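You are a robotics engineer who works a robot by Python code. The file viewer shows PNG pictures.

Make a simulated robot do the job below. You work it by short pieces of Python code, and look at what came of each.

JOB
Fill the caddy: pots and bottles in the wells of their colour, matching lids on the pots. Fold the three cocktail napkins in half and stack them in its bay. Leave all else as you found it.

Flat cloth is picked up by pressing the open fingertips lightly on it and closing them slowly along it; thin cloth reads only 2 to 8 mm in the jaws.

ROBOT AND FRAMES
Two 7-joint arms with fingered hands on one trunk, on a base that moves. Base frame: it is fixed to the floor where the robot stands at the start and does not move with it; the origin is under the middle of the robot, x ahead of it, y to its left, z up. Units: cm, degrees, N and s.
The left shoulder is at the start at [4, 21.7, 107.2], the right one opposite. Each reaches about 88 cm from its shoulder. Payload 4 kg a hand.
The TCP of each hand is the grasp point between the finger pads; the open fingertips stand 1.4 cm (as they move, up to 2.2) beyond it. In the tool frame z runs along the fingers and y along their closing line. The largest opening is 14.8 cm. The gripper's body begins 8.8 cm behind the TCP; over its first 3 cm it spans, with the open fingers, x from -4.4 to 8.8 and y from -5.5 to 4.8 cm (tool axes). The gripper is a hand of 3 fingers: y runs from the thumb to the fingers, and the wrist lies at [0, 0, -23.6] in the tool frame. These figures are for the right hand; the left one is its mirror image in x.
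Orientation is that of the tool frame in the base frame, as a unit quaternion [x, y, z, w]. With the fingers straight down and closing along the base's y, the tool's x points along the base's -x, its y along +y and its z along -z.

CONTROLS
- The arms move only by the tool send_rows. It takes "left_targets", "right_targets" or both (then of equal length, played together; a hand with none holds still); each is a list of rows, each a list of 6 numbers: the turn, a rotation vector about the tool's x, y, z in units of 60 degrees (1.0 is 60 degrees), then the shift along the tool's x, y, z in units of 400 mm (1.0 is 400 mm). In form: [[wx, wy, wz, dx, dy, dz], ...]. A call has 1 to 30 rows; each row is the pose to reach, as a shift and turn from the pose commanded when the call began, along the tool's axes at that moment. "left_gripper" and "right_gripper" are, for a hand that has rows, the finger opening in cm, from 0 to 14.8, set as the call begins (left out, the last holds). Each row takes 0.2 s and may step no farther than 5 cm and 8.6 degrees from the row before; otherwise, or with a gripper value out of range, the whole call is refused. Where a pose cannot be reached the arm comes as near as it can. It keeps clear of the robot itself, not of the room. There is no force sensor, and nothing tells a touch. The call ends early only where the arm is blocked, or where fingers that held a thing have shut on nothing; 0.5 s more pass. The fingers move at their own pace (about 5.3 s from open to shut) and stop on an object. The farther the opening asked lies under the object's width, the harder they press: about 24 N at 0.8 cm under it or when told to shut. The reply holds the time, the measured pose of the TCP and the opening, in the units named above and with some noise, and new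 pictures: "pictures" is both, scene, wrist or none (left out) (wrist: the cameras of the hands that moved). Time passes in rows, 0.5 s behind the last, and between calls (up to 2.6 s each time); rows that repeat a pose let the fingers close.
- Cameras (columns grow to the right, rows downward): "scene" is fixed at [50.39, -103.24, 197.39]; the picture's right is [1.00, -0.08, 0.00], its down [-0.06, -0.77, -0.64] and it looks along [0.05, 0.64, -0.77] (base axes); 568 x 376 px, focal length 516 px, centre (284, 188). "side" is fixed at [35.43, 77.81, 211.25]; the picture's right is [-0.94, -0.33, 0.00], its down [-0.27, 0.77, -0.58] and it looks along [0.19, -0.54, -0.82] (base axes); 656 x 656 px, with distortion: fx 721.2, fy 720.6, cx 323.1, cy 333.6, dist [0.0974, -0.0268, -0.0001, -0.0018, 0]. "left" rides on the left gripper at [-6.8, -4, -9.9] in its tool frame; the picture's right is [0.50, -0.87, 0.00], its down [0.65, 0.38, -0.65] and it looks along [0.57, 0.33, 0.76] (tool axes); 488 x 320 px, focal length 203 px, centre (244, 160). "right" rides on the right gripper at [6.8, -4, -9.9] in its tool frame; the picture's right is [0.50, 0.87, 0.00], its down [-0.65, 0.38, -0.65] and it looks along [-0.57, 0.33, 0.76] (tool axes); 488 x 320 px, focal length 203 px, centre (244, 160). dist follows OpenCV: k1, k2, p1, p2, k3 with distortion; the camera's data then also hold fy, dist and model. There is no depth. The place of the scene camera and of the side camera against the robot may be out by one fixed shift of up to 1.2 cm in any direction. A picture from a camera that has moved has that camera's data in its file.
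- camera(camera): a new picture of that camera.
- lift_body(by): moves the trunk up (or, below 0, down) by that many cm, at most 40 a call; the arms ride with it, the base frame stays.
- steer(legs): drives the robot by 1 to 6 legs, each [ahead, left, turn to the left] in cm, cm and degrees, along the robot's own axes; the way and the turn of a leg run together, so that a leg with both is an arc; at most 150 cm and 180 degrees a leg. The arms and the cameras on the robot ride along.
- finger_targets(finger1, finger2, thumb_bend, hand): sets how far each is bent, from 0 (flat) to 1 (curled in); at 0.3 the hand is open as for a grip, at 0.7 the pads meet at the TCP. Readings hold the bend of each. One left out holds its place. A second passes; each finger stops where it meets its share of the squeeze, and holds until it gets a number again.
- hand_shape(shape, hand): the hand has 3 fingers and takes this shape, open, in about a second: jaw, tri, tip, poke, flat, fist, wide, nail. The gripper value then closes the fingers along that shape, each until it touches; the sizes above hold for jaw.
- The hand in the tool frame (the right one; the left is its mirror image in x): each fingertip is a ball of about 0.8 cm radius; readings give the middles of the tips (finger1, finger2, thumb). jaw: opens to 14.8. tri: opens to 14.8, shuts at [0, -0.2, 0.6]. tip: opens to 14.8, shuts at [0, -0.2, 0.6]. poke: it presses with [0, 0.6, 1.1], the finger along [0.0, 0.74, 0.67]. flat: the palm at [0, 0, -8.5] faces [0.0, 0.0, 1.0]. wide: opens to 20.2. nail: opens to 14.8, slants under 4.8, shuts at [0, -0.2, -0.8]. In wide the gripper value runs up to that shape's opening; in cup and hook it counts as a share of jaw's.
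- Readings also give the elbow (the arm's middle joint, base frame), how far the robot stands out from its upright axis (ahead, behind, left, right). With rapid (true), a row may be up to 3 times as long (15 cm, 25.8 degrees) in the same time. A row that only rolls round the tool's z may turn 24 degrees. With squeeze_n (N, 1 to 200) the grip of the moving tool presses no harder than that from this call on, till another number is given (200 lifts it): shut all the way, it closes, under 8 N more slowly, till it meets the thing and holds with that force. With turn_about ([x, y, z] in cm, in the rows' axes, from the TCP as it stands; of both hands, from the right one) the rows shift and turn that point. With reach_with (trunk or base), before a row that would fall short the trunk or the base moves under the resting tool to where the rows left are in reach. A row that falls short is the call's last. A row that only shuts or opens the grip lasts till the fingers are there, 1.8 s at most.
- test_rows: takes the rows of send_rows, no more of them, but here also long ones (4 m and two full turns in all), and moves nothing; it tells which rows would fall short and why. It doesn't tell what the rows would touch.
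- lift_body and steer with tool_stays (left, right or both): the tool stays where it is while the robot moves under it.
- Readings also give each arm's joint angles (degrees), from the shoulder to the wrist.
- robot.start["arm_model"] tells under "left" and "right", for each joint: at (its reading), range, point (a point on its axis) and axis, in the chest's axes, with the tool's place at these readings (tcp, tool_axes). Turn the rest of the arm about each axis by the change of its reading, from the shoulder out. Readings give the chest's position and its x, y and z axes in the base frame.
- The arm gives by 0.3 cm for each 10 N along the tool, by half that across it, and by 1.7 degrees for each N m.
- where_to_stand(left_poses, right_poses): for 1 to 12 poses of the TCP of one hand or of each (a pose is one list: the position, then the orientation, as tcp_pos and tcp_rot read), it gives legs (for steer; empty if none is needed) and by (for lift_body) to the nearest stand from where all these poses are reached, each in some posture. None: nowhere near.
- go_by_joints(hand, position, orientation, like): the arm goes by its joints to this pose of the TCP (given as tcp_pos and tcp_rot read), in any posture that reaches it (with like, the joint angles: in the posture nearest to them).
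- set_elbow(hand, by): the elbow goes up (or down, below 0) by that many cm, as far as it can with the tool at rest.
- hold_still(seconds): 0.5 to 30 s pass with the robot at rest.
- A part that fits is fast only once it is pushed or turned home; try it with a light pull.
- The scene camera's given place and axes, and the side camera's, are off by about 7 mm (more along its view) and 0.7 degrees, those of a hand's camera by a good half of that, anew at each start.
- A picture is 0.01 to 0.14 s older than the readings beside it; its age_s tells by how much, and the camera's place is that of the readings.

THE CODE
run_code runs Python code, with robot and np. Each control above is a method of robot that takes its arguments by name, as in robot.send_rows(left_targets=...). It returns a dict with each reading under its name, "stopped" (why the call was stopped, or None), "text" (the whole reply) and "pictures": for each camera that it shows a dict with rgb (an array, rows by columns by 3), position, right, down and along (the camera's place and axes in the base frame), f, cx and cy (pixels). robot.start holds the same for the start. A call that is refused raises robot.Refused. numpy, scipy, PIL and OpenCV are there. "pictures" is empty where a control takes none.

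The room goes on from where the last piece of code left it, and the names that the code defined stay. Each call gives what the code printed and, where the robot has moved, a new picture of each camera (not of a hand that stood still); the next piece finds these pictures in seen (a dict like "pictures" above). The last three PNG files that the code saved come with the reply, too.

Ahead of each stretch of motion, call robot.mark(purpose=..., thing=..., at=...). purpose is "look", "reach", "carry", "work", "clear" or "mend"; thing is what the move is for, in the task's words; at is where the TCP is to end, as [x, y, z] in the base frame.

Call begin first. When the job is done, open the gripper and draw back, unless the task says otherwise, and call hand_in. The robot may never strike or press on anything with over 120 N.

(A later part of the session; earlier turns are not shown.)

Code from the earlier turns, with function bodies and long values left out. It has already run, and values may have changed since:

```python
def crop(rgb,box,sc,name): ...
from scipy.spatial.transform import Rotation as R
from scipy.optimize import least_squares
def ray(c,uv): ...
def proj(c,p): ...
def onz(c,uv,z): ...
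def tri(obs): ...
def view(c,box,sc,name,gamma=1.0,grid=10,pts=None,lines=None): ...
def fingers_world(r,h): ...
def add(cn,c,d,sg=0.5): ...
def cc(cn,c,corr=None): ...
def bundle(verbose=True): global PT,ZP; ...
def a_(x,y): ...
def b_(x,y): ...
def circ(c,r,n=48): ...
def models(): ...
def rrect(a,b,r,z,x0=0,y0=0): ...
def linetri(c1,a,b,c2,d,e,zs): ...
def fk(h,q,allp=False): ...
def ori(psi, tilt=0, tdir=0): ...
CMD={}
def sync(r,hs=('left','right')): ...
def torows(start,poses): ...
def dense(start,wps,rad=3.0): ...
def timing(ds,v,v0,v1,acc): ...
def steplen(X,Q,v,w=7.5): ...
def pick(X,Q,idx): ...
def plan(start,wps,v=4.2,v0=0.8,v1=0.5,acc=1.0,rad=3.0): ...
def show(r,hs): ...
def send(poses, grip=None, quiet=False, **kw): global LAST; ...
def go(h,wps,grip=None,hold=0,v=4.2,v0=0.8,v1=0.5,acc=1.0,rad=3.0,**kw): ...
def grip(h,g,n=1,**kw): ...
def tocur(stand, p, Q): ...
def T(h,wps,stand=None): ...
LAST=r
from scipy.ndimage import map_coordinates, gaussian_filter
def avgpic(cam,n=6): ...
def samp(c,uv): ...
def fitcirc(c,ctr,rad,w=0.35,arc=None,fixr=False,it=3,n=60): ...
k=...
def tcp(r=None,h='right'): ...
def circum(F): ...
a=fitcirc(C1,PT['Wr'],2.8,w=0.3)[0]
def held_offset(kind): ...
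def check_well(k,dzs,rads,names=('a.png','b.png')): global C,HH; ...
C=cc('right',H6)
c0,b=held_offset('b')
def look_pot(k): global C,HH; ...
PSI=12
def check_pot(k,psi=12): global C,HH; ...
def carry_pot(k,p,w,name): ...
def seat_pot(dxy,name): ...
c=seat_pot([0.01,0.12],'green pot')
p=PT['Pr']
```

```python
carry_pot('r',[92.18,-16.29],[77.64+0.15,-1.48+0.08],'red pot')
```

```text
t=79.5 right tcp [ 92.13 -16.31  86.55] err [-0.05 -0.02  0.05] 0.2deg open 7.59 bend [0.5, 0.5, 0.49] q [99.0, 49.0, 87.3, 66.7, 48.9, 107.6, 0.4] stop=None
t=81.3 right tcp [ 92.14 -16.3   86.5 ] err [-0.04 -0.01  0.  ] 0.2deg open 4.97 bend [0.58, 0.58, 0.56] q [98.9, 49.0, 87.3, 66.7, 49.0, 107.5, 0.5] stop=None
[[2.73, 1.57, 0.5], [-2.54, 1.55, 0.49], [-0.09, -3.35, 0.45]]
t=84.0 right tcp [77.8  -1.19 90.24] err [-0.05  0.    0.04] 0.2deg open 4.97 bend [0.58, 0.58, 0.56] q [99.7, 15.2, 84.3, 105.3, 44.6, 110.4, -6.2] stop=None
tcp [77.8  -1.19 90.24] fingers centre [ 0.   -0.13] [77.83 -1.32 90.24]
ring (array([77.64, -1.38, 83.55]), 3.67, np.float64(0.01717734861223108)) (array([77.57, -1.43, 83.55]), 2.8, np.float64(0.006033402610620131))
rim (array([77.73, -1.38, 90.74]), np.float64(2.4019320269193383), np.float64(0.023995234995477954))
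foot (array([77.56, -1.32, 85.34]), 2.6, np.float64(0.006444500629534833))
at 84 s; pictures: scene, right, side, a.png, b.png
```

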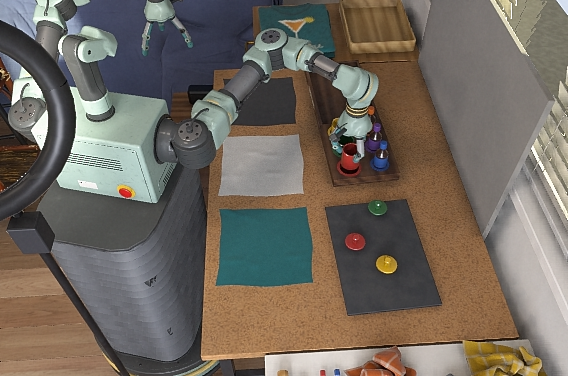

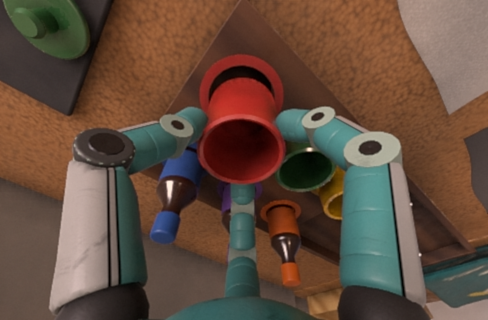

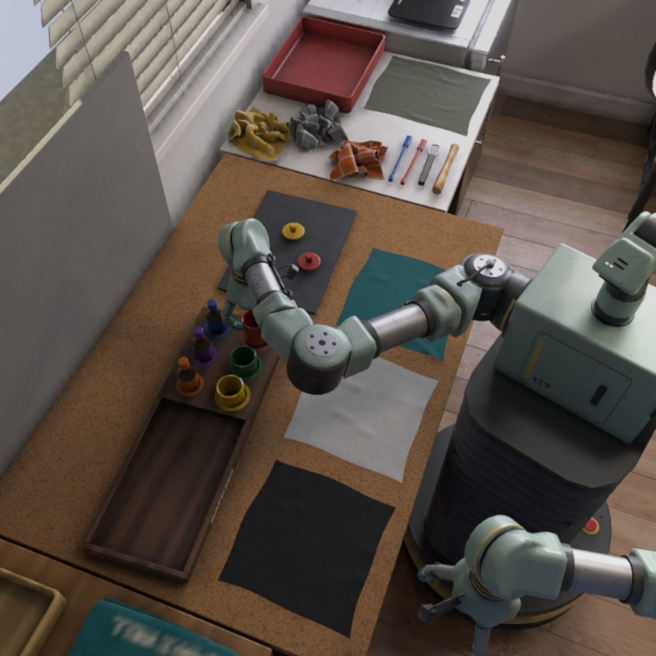

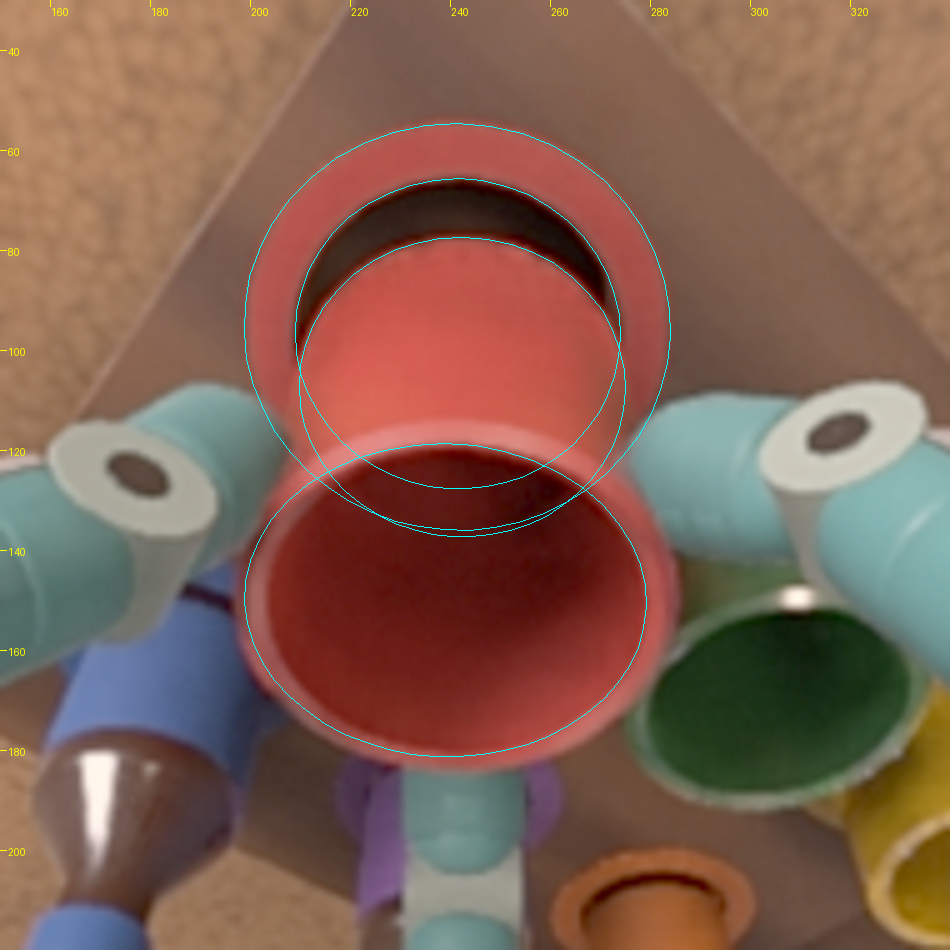

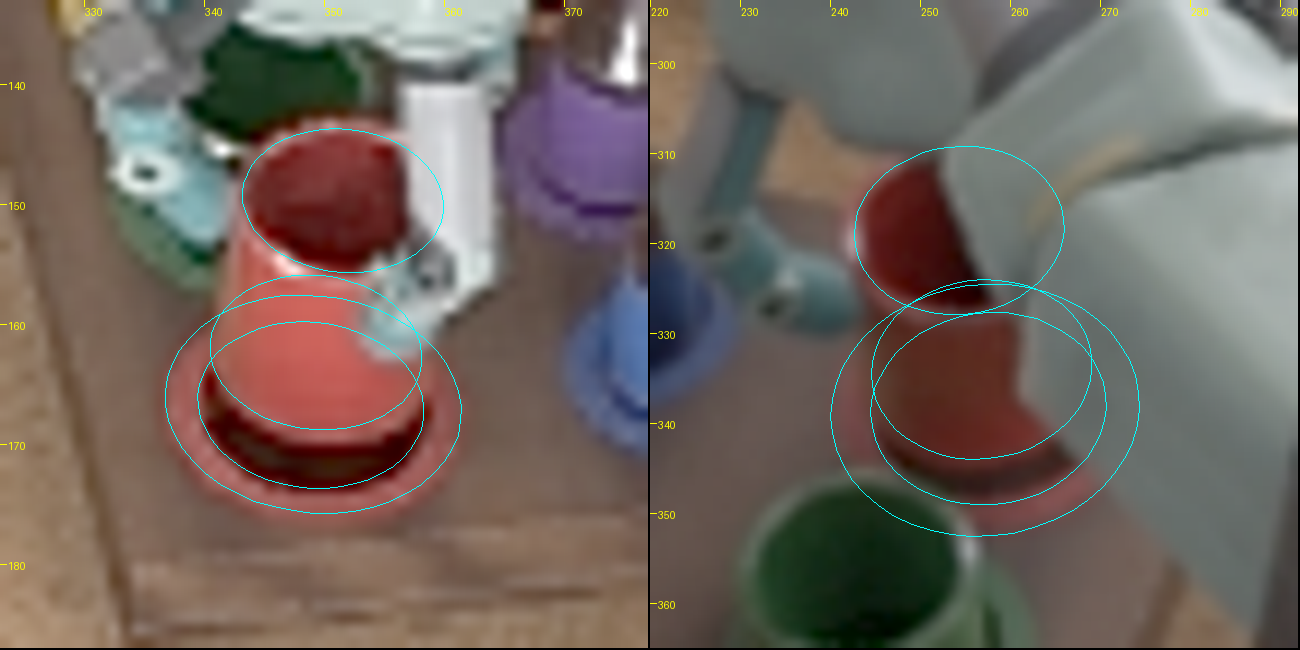

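```python
c=seat_pot([-0.02,-0.12],'red pot')
p=(PT['Ky']+PT['Ly'])/2
robot.mark(purpose='reach',thing='yellow lid',at=[p[0],p[1],83.7])
ps=plan(CMD['right'],[([c[0],c[1],92.5],ori(PSI)),([p[0],p[1]+2,91],ori(PSI)),([p[0],p[1],87.0],ori(PSI))],rad=[2.2,3])
k=next(i for i,q in enumerate(ps) if q[0][1]<c[1]-6)
send({'right':ps[:k+1]},quiet=True); send({'right':ps[k+1:]},{'right':4.0})
HH=avgpic('right',4); C=cc('right',HH)
a=fitcirc(C,PT['Ly'],2.75,w=0.3); b=fitcirc(C,PT['Ky'],0.8,w=0.2); print(PT['Ly'],a,PT['Ky'],b)
view(C,(170,50,320,190),7,'a.png',0.7,grid=20,lines=[proj(C,l) for l in [circ(a[0],a[1]),circ(b[0],b[1])]])
view(C,(250,120,488,320),5,'b.png',0.7,grid=20)
```

```text
t=85.7 right tcp [77.73 -1.66 87.5 ] err [-0.1  -0.35  0.78] 0.4deg open 5.27 bend [0.6, 0.59, 0.55] q [96.3, 15.8, 87.3, 106.3, 49.5, 108.5, -6.3] stop=None
Traceback (most recent call last):
  File "code32", line 2, in <module>
    c=seat_pot([-0.02,-0.12],'red pot')
  File "code28", line 5, in seat_pot
    assert r['right_tcp_pos'][2]<87.1 and not r['stopped']
           ^^^^^^^^^^^^^^^^^^^^^^^^^^^^^^^^^^^^^^^^^^^^^^^
AssertionError
at 86 s; pictures: scene, right, side
```

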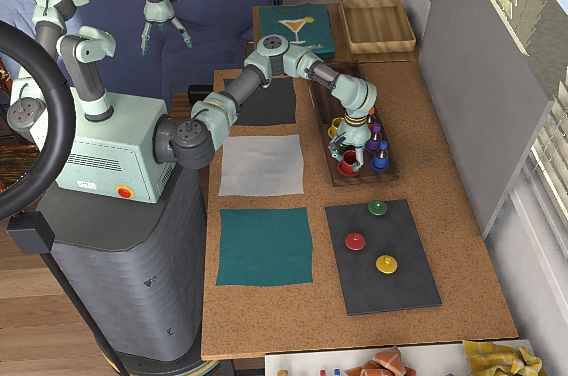

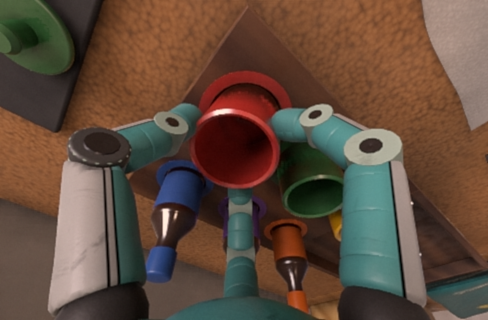

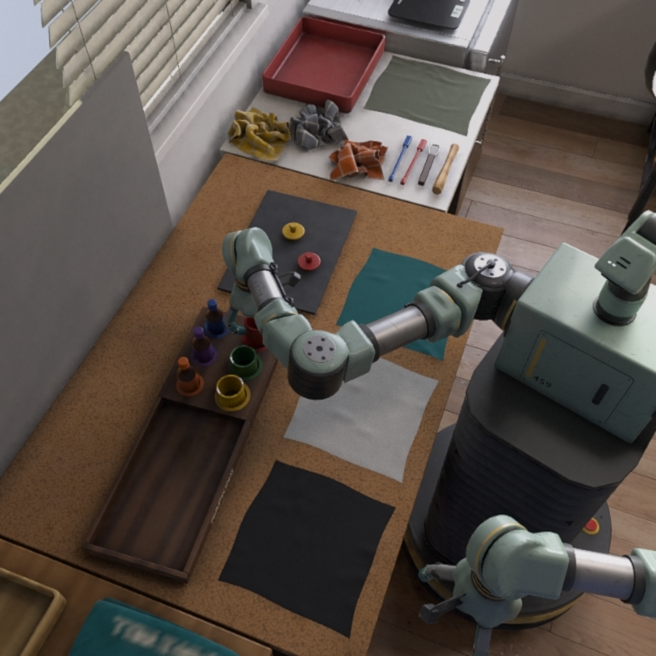

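```python
HH=avgpic('right',4); C=cc('right',HH); t,Q=tcp(); print(LAST['right_fingertips'],held_offset('r'))
w=np.array([77.6,-1.42,83.55])
L=[circ(w,2.8),circ(w,3.67),circ(w+[0,0,4.4],2.63),circ(w+[0,0,4.4],2.32)]
view(C,(150,40,360,240),5,'a.png',0.6,grid=20,lines=[proj(C,l) for l in L])
S=cc('scene',avgpic('scene',4)); D=cc('side',avgpic('side',4))
view(S,(320,125,390,190),12,'b.png',0.6,lines=[proj(S,l) for l in L])
view(D,(215,300,295,380),10,'c.png',0.5,lines=[proj(D,l) for l in L])
```

```text
[[2.6, 1.24, 0.4], [-2.7, 1.35, 0.42], [0.0, -3.68, 0.66]] (array([-0.09, -0.49]), array([77.92, -2.12, 87.5 ]))
at 86 s; pictures: a.png, b.png, c.png
```

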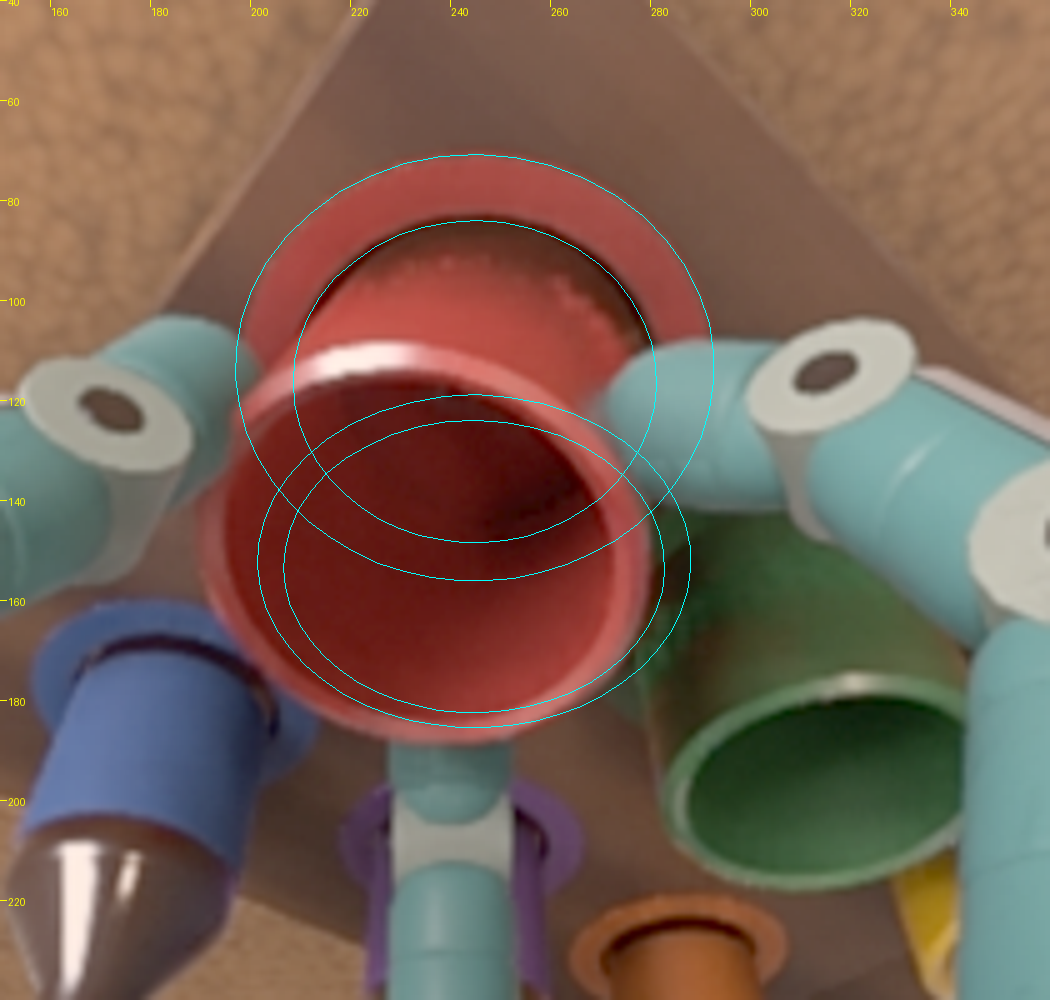

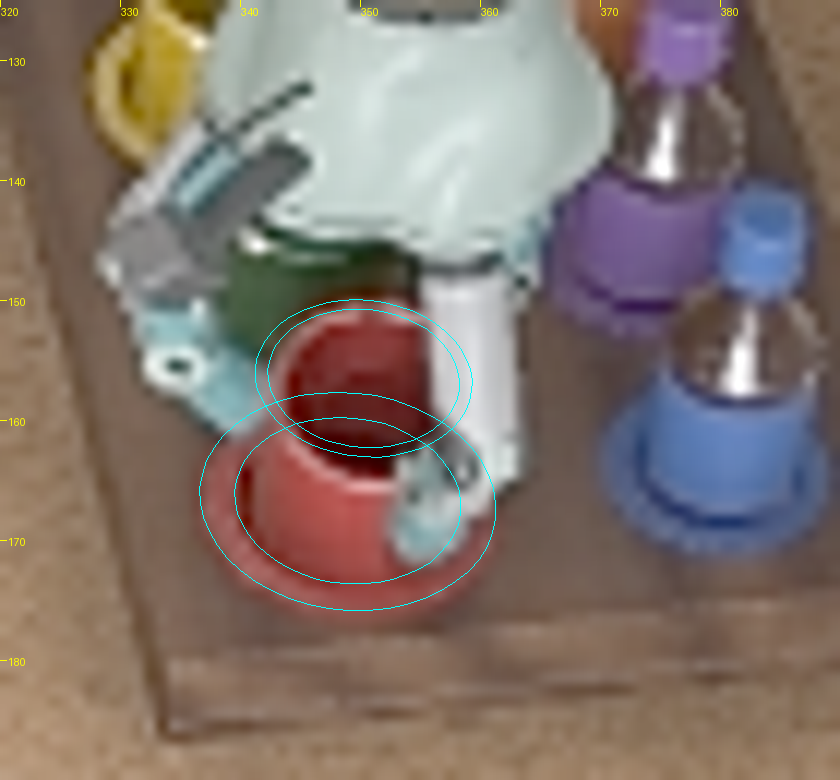

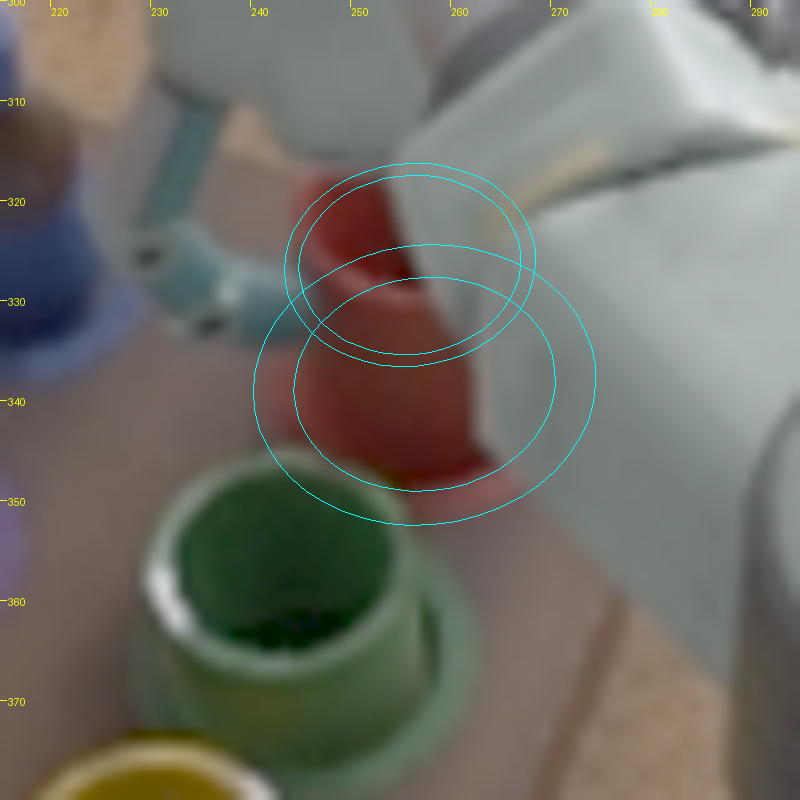

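```python
# inner rim edge points picked in the hand picture and the scene picture
hp=np.array([(150+x/5,40+y/5) for x,y in [(370,372),(290,400),(240,460),(223,530),(245,610),(300,675),(380,715),(460,722),(540,695),(595,635),(615,560),(595,490),(540,425),(460,385)]])
sp=np.array([(320+x/12,125+y/12) for x,y in [(287,385),(300,345),(345,313),(400,315),(305,440),(360,475)]])
def rimres(x):
    n=R.from_rotvec([x[3],x[4],0]).apply([0,0,1]); out=[]
    for cam,pts,wt in ((C,hp,1),(S,sp,0.3)):
        for uv in pts:
            o,d=ray(cam,uv); P_=o+d*((x[:3]-o)@n)/(d@n); out.append(wt*(np.linalg.norm(P_-x[:3])-2.3))
    return out
so=least_squares(rimres,[77.9,-2.3,88.4,0.15,0]); x=so.x; n=R.from_rotvec([x[3],x[4],0]).apply([0,0,1])
print('rim',x[:3],'axis',n,np.degrees(np.arccos(n[2])),'foot',x[:3]-6.05*n,np.abs(so.fun).max())
print(fitcirc(C,w,3.67,w=0.3,arc=(150,290),fixr=True))
```

```text
rim [77.66 -2.34 88.28] axis [-0.03 -0.23  0.97] 13.446492642698875 foot [77.81 -0.94 82.4 ] 0.06008976984707179
(array([77.61, -1.4 , 83.55]), 3.67, np.float64(0.01793260296918553))
at 86 s; pictures: none, as the robot has not moved
```

```python
robot.mark(purpose='mend',thing='red pot',at=[77.78,-1.38,86.9])
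r=send({'right':[(np.array([77.78,-1.38,87.1]),ori(PSI)),(np.array([77.78,-1.38,87.0]),ori(PSI))]},{'right':5.7})
HH=avgpic('right',3); C=cc('right',HH); print(LAST['right_fingertips'],held_offset('r'))
L=[circ(w,2.8),circ(w,3.67),circ(w+[0,0,3.8],2.63),circ(w+[0,0,3.8],2.32)]
view(C,(150,40,360,240),5,'a.png',0.6,grid=20,lines=[proj(C,l) for l in L])
S=cc('scene',avgpic('scene',3))
view(S,(320,125,390,190),12,'b.png',0.6,lines=[proj(S,l) for l in L])
```

```text
t=86.8 right tcp [77.71 -1.38 87.05] err [-0.07  0.    0.05] 0.2deg open 5.75 bend [0.58, 0.58, 0.53] q [95.9, 15.5, 87.6, 106.5, 49.8, 108.4, -6.3] stop=None
[[2.84, 1.33, 0.47], [-2.76, 1.35, 0.39], [0.06, -4.07, 0.74]] (array([ 0.03, -0.64]), array([77.81, -2.01, 87.05]))
at 87 s; pictures: scene, right, side, a.png, b.png
```

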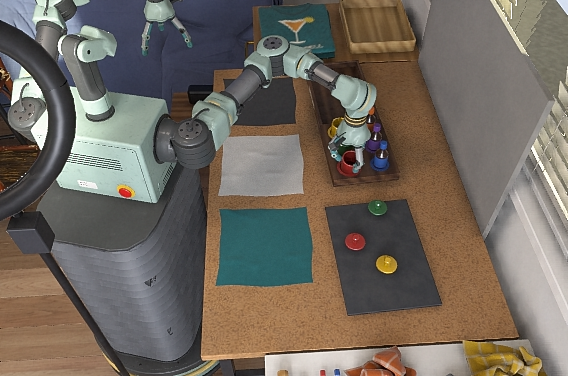

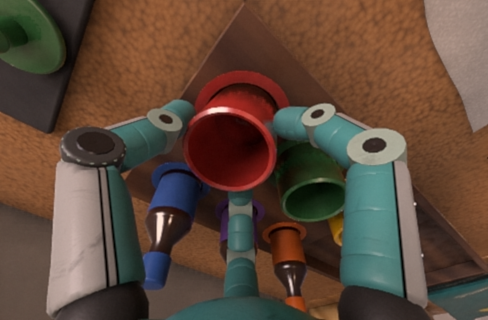

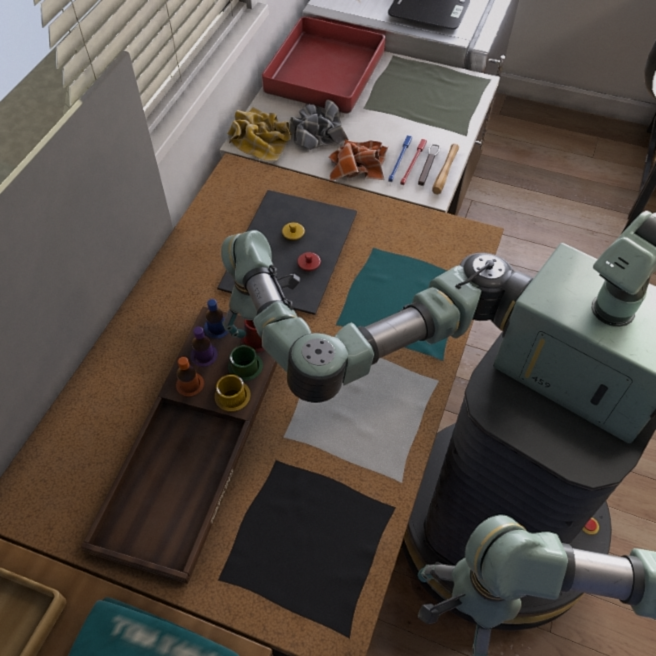

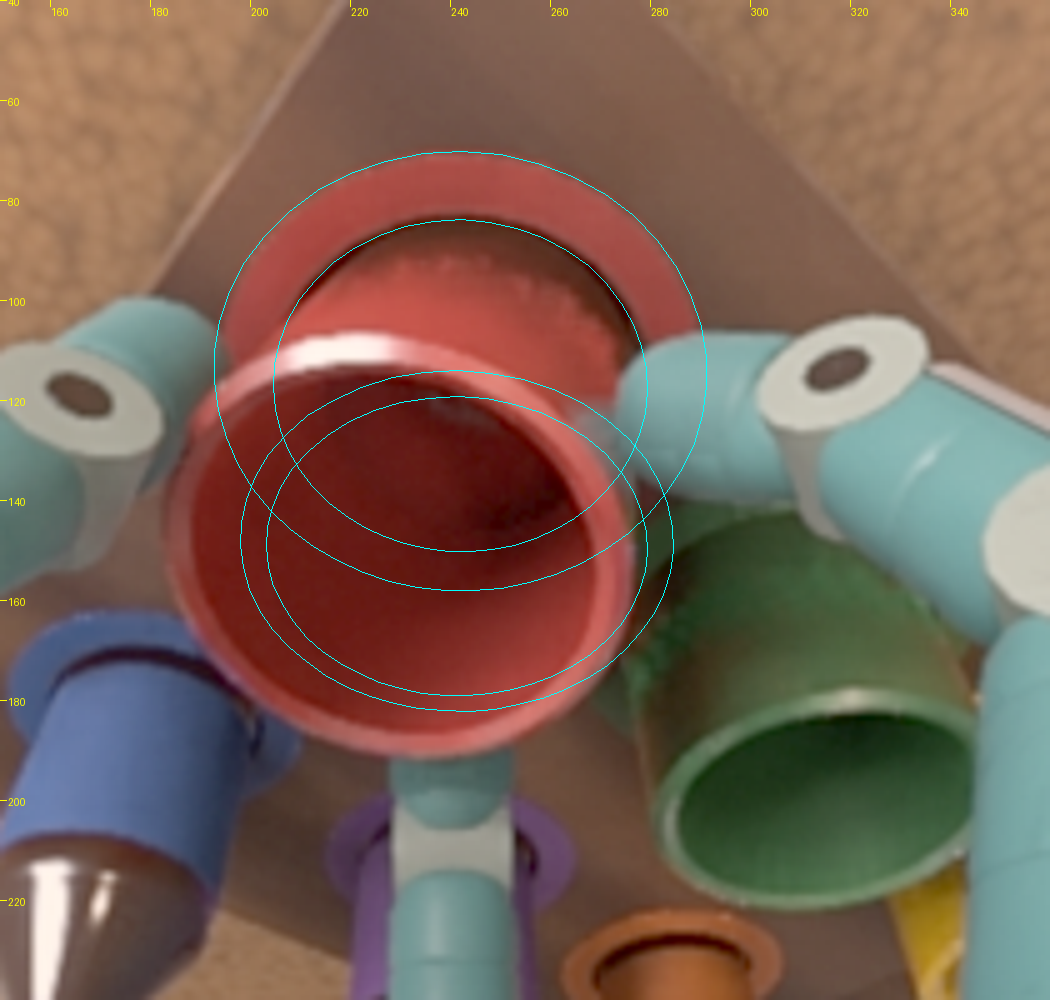

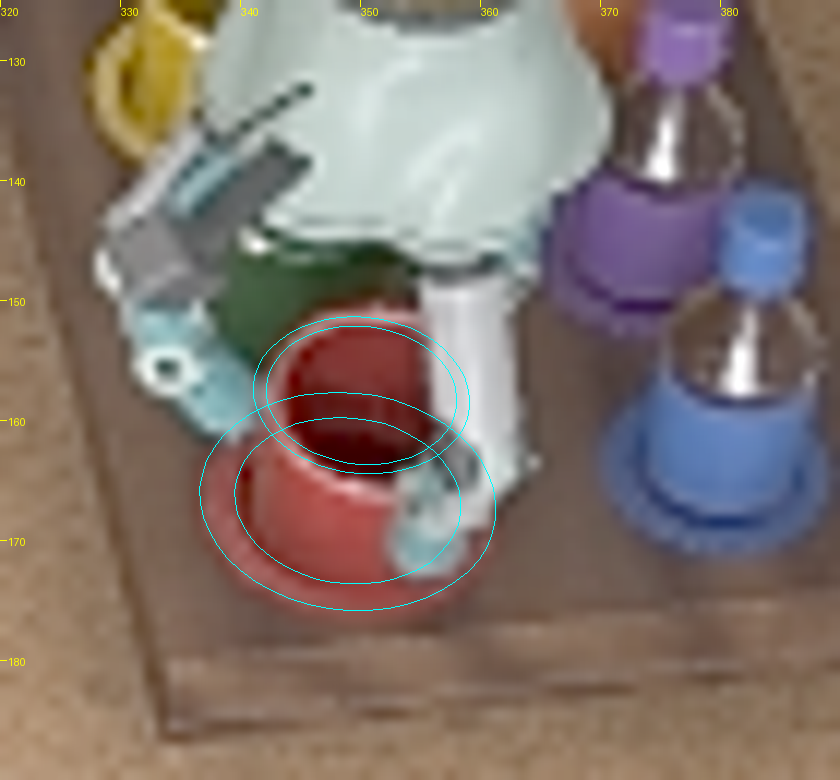

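```python
robot.mark(purpose='mend',thing='red pot',at=[77.72,-0.7,87.3])
r=go('right',[([77.72,-0.7,87.3],ori(PSI))],v=0.2,v0=0.2,v1=0.2,acc=0.1)
HH=avgpic('right',3); C=cc('right',HH); print(LAST['right_fingertips'],held_offset('r'))
view(C,(150,40,360,240),5,'a.png',0.6,grid=20,lines=[proj(C,l) for l in L])
S=cc('scene',avgpic('scene',3))
view(S,(320,125,390,190),12,'b.png',0.6,lines=[proj(S,l) for l in L])
```

```text
t=88.0 right tcp [77.67 -0.87 87.37] err [-0.05 -0.17  0.07] 0.3deg open 5.67 bend [0.58, 0.58, 0.54] q [96.0, 14.7, 87.2, 106.2, 49.3, 108.8, -5.4] stop=None
[[2.84, 1.33, 0.47], [-2.76, 1.35, 0.39], [0.0, -3.99, 0.65]] (array([ 0.03, -0.59]), array([77.76, -1.45, 87.37]))
at 88 s; pictures: scene, right, side, a.png, b.png
```

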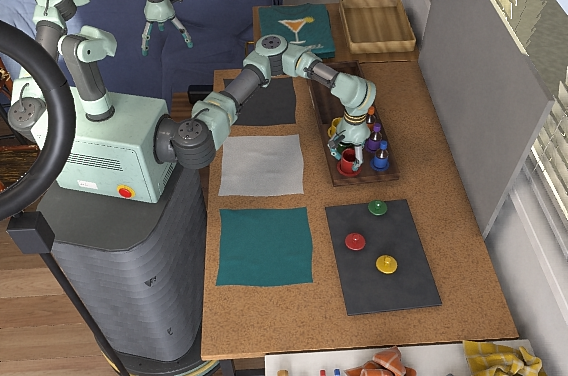

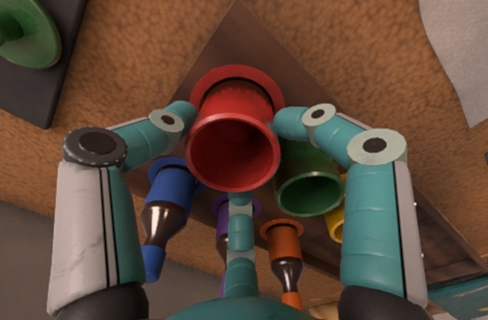

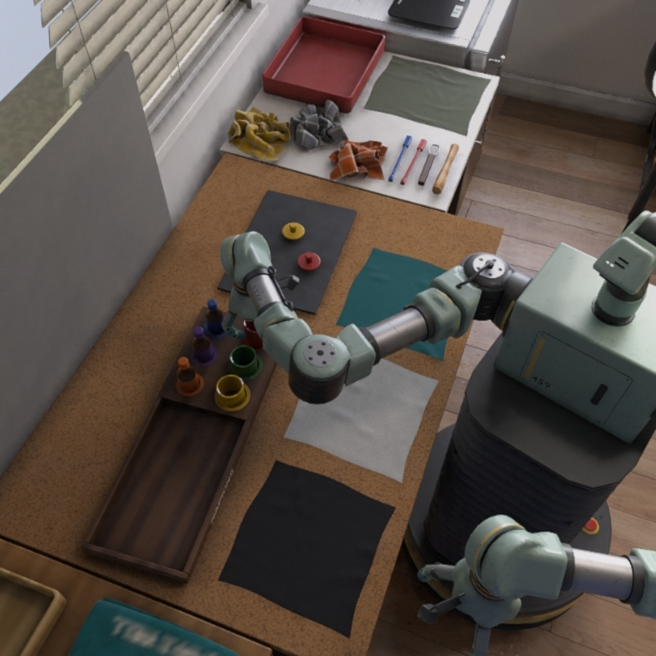

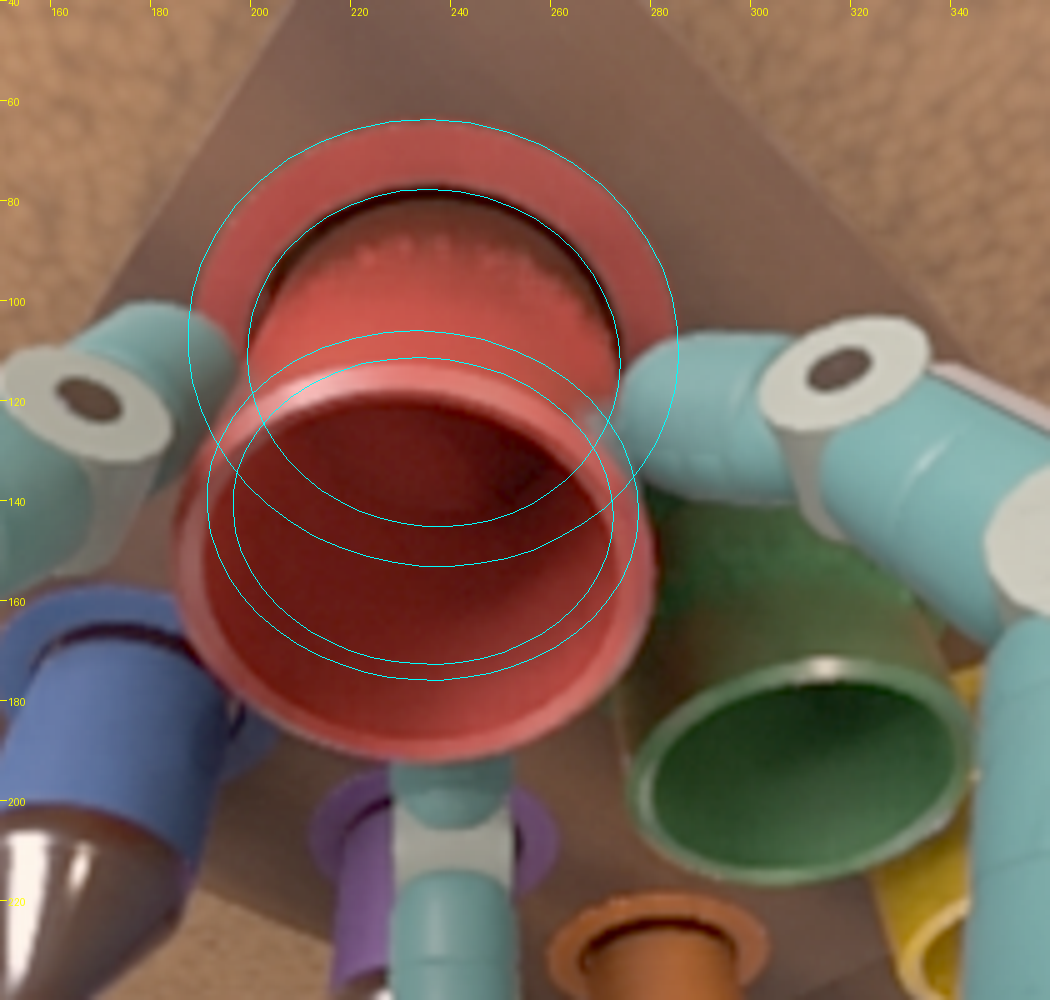

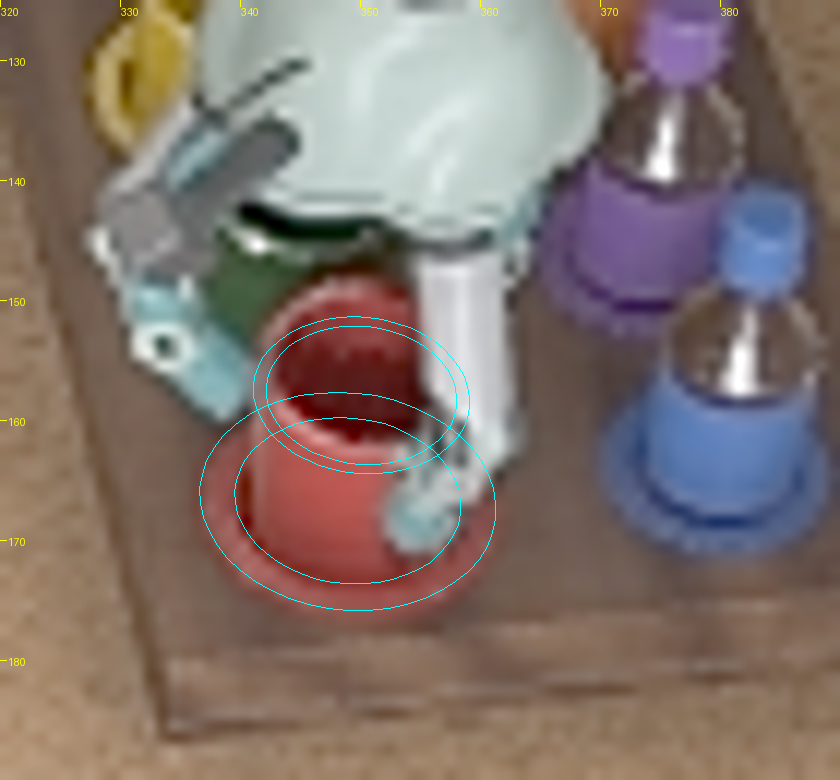

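```python
def fitrim(cam,x0,rad=2.31,w=0.15,S=None,sp=None,it=4):
    x=np.array(x0,float); th=np.linspace(0,2*np.pi,72,endpoint=False)
    for _ in range(it):
        Rm=R.from_rotvec([x[3],x[4],0]); D=Rm.apply(np.stack([np.cos(th),np.sin(th),0*th],1)); ds=np.linspace(-w,w,31)
        X=x[:3]+(rad+ds)[None,:,None]*D[:,None,:]; I=samp(cam,proj(cam,X)).sum(2); G=np.gradient(gaussian_filter(I,(0,2)),axis=1)
        G=np.maximum(G-0.6*G.max(1,keepdims=True),0); rr=rad+(G*ds).sum(1)/(G.sum(1)+1e-9); uv=proj(cam,x[:3]+rr[:,None]*D)
        rays=[ray(cam,u) for u in uv]; O=np.array([a for a,b in rays]); Dd=np.array([b for a,b in rays])
        def f(x):
            n=R.from_rotvec([x[3],x[4],0]).apply([0,0,1]); P_=O+Dd*(((x[:3]-O)@n)/(Dd@n))[:,None]; return np.linalg.norm(P_-x[:3],axis=1)-rad
        so=least_squares(f,x,loss='cauchy',f_scale=0.02); x=so.x
    n=R.from_rotvec([x[3],x[4],0]).apply([0,0,1]); return x,n,np.median(np.abs(so.fun))
hp=np.array([(150+x/5,40+y/5) for x,y in [(400,403),(300,425),(230,490),(203,565),(230,650),(300,712),(400,742),(500,733),(580,685),(620,610),(610,530),(560,460),(480,415)]])
sp=np.array([(320+x/12,125+y/12) for x,y in [(275,360),(295,312),(345,285),(400,288),(300,415),(360,440)]])
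x=least_squares(rimres,[77.7,-1.6,88.7,0.05,0]).x; n=R.from_rotvec([x[3],x[4],0]).apply([0,0,1]); print(x,n,x[:3]-6.05*n)
x,n,e=fitrim(C,x); print(x,n,e,'foot',x[:3]-6.05*n)
x,n,e=fitrim(C,[77.3,6.05,87.3,0,0]); print('green',x,n,e,'foot',x[:3]-6.05*n)
```

```text
[77.53 -1.57 88.75  0.09 -0.05] [-0.05 -0.09  0.99] [77.84 -1.05 82.73]
[77.45 -1.71 88.78  0.11 -0.04] [-0.04 -0.11  0.99] 0.011965146658077908 foot [77.71 -1.05 82.77]
green [77.42  6.19 87.21  0.   -0.01] [-0.01 -0.    1.  ] 0.008267811538954284 foot [77.47  6.22 81.16]
at 88 s; pictures: none, as the robot has not moved
```

```python
x,n,e=fitrim(C,[77.45,-1.71,88.78,0.11,-0.04]); F=x[:3]-6.05*n
r=grip('right',0,n=1,squeeze_n=12)
t,Q=tcp(); ax=np.cross(n,[0,0,1]); Rr=R.from_rotvec(ax/np.linalg.norm(ax)*np.arccos(n[2]))
tgt=np.array([77.62,-1.42,83.35])+Rr.apply(t-F)
robot.mark(purpose='mend',thing='red pot',at=list(tgt))
r=go('right',[(CMD['right'][0]+[0,-0.1,0.4],CMD['right'][1]),(tgt,Rr*CMD['right'][1])],v=0.6,v0=0.3,v1=0.2,acc=0.2,rad=0.2)
HH=avgpic('right',4); C=cc('right',HH); print(LAST['right_fingertips'],held_offset('r'))
x,n,e=fitrim(C,[77.62,-1.42,89.4,0,0],w=0.25); x,n,e=fitrim(C,x); print(x,n,e,'foot',x[:3]-6.05*n)
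print(fitcirc(C,w,3.67,w=0.3,arc=(150,290),fixr=True),fitcirc(C,w,2.8,w=0.15,arc=(170,270),fixr=True))
L=[circ(w,2.8),circ(w,3.67),x[:3]+R.from_rotvec([x[3],x[4],0]).apply(circ([0,0,0],2.31))]
view(C,(150,40,360,240),5,'a.png',0.6,grid=20,lines=[proj(C,l) for l in L])
S=cc('scene',avgpic('scene',3))
view(S,(320,125,390,190),12,'b.png',0.6,lines=[proj(S,l) for l in L])
```

```text
t=89.5 right tcp [77.69 -0.71 87.29] err [-0.03 -0.01 -0.01] 0.2deg open 5.21 bend [0.6, 0.61, 0.52] q [96.0, 14.7, 87.3, 106.1, 49.3, 108.9, -5.4] stop=None
t=90.7 right tcp [77.78 -0.59 87.83] err [-0.01  0.    0.03] 0.2deg open 5.21 bend [0.6, 0.61, 0.52] q [94.1, 13.4, 85.6, 101.9, 44.2, 109.5, -0.4] stop=None
[[2.34, 1.4, 0.48], [-2.25, 1.25, 0.44], [-0.03, -3.92, 0.68]] (array([ 0.11, -0.8 ]), array([77.84, -1.39, 87.92]))
[77.69 -1.41 89.41  0.    0.01] [ 0.01 -0.    1.  ] 0.011529801473491474 foot [77.63 -1.4  83.36]
(array([77.63, -1.37, 83.55]), 3.67, np.float64(0.018588689728871843)) (array([77.54, -1.36, 83.55]), 2.8, np.float64(0.01569225902699589))
at 91 s; pictures: scene, right, side, a.png, b.png
```

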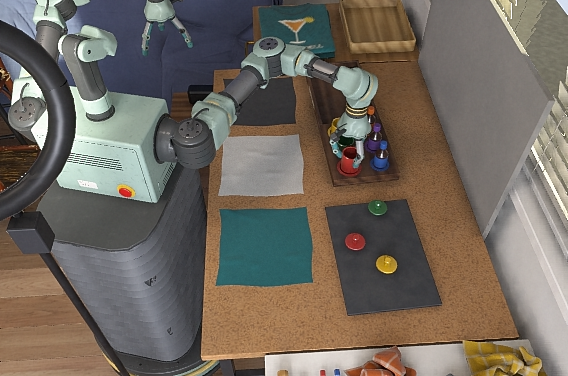

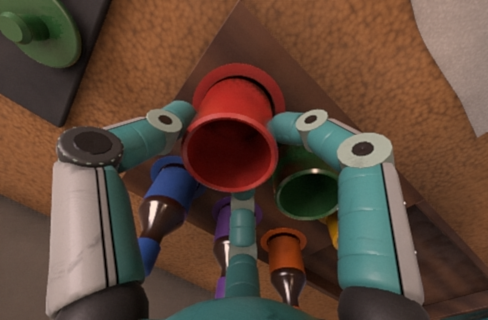

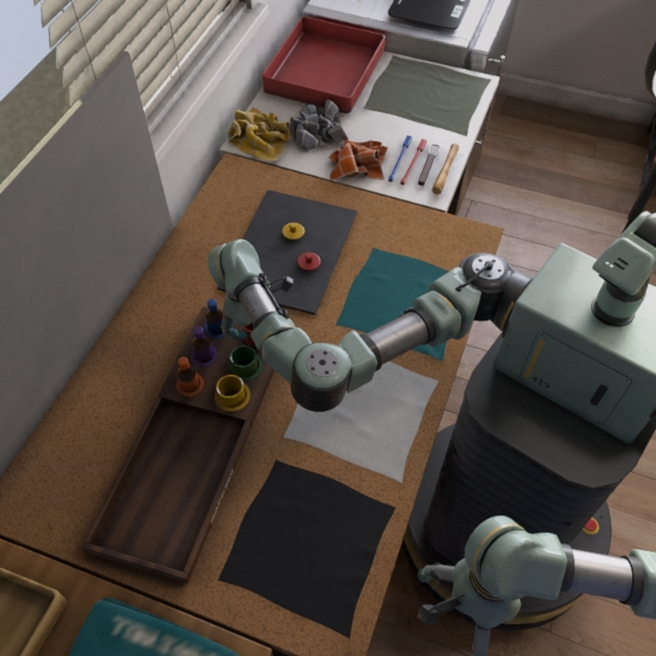

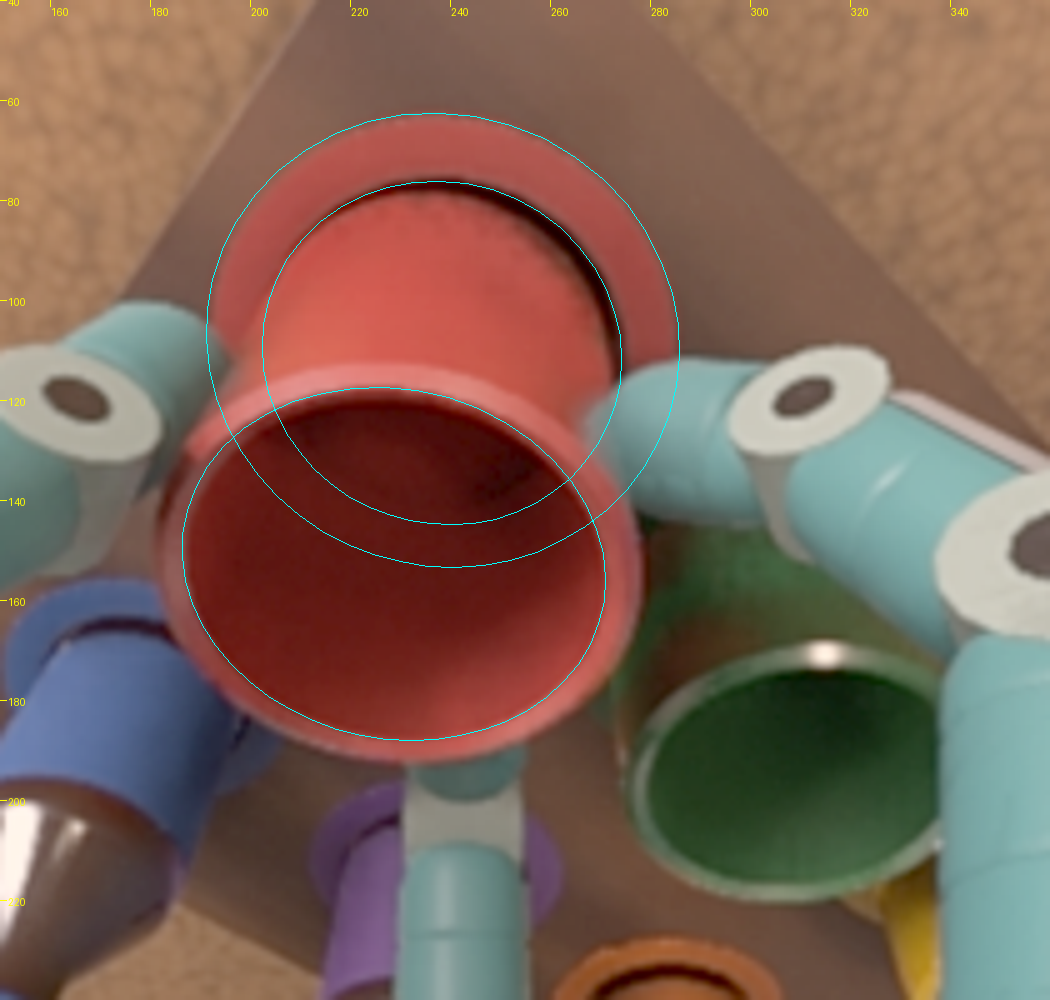

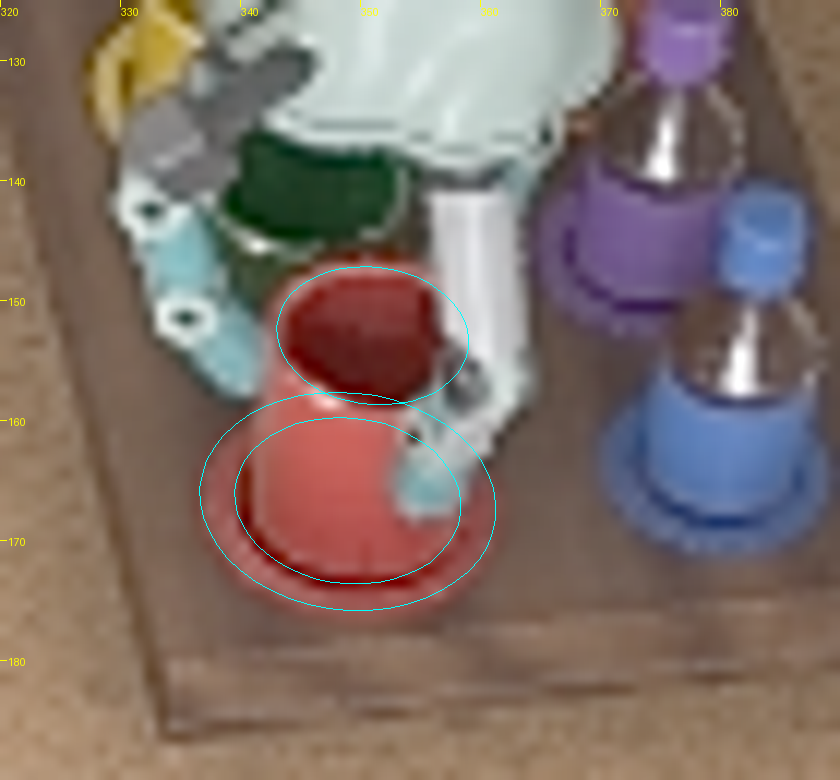

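```python
c,Qc=CMD['right']; c=c+[-0.05,0.0,0]
robot.mark(purpose='mend',thing='red pot',at=[c[0],c[1],85.65])
r=go('right',[([c[0],c[1],85.63],Qc)],v=0.5,v0=0.3,v1=0.3,acc=0.2)
HH=avgpic('right',3); C=cc('right',HH); print(LAST['right_fingertips'],held_offset('r'))
x,n,e=fitrim(C,[77.62,-1.42,87.3,0,0],w=0.25); x,n,e=fitrim(C,x); print(x,n,e,'foot',x[:3]-6.05*n)
```

```text
t=92.0 right tcp [77.73 -0.58 85.74] err [-0.01  0.01  0.11] 0.1deg open 5.24 bend [0.6, 0.61, 0.52] q [91.2, 13.4, 87.1, 102.3, 47.2, 109.1, -0.3] stop=None
[[2.3, 1.32, 0.5], [-2.18, 1.27, 0.47], [-0.03, -4.13, 0.64]] (array([ 0.09, -0.96]), array([77.85, -1.53, 85.84]))
[77.61 -1.45 87.39  0.01  0.01] [ 0.01 -0.01  1.  ] 0.010908910451192355 foot [77.53 -1.4  81.34]
at 92 s; pictures: scene, right, side
```

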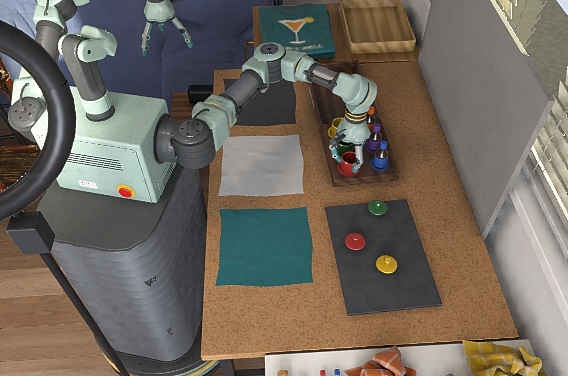

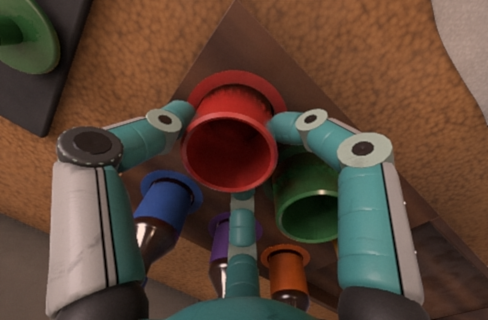

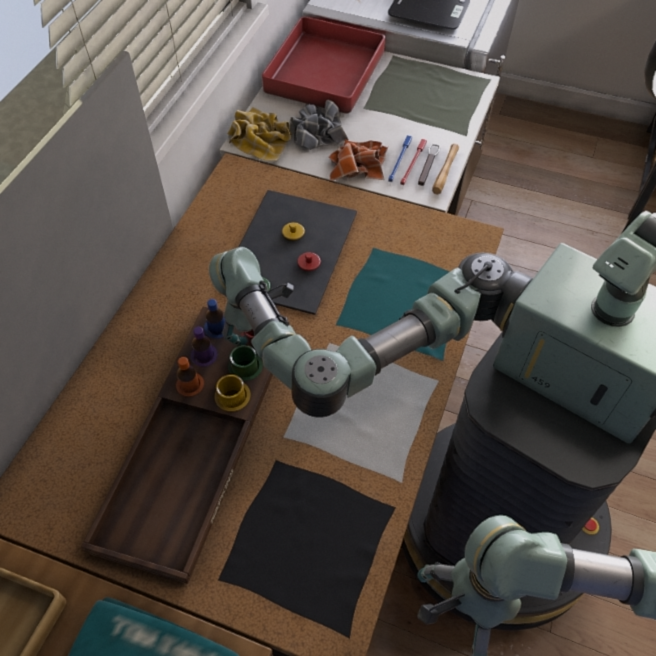

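```python
c,Qc=CMD['right']
robot.mark(purpose='clear',thing='red pot',at=[77.75,-1.3,92])
r=grip('right',7.8,n=1); print(r['right_fingertips'])
c0,b=held_offset('r'); dy=-1.42-b[1]; print(dy)
p=(PT['Ky']+PT['Ly'])/2
robot.mark(purpose='reach',thing='yellow lid',at=[p[0],p[1],83.7])
ps=plan(CMD['right'],[([c[0],c[1]+dy,c[2]+2],Qc),([c[0],c[1]+dy,92.5],ori(PSI)),([p[0],p[1]+2,91],ori(PSI)),([p[0],p[1],87.0],ori(PSI))],rad=[0.5,2.2,3])
k=next(i for i,q in enumerate(ps) if q[0][2]>90.5)
send({'right':ps[:k+1]},quiet=True); send({'right':ps[k+1:]},{'right':4.0})
HH=avgpic('right',4); C=cc('right',HH); print(LAST['right_fingertips'])
a=fitcirc(C,PT['Ly'],2.75,w=0.3); b=fitcirc(C,PT['Ky'],0.8,w=0.2); print(PT['Ly'],a,PT['Ky'],b)
view(C,(170,50,320,190),7,'a.png',0.7,grid=20,lines=[proj(C,l) for l in [circ(a[0],a[1]),circ(b[0],b[1])]])
view(C,(250,120,488,320),5,'b.png',0.7,grid=20)
```

```text
t=93.4 right tcp [77.73 -0.57 85.68] err [-0.01  0.02  0.05] 0.2deg open 7.75 bend [0.49, 0.49, 0.49] q [91.2, 13.4, 87.1, 102.2, 47.3, 109.1, -0.3] stop=None
[[3.99, 2.31, 0.62], [-3.97, 2.32, 0.63], [0.04, -4.67, 0.54]]
-0.8060769587043627
t=97.1 right tcp [ 81.85 -34.67  87.03] err [-0.03  0.04  0.03] 0.3deg open 4.02 bend [0.59, 0.59, 0.59] q [115.3, 62.0, 77.1, 83.8, 47.7, 98.3, -25.9] stop=None
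[[2.42, 1.33, 0.6], [-2.39, 1.38, 0.58], [-0.03, -2.87, 0.59]]
[ 81.87 -34.81  81.87] (array([ 81.86, -34.66,  81.87]), np.float64(2.7118009028870143), np.float64(0.01908589630759905)) [ 81.89 -34.62  83.81] (array([ 81.97, -34.56,  83.81]), np.float64(0.7016921505206051), np.float64(0.010194639988169607))
at 97 s; pictures: scene, right, side, a.png, b.png
```

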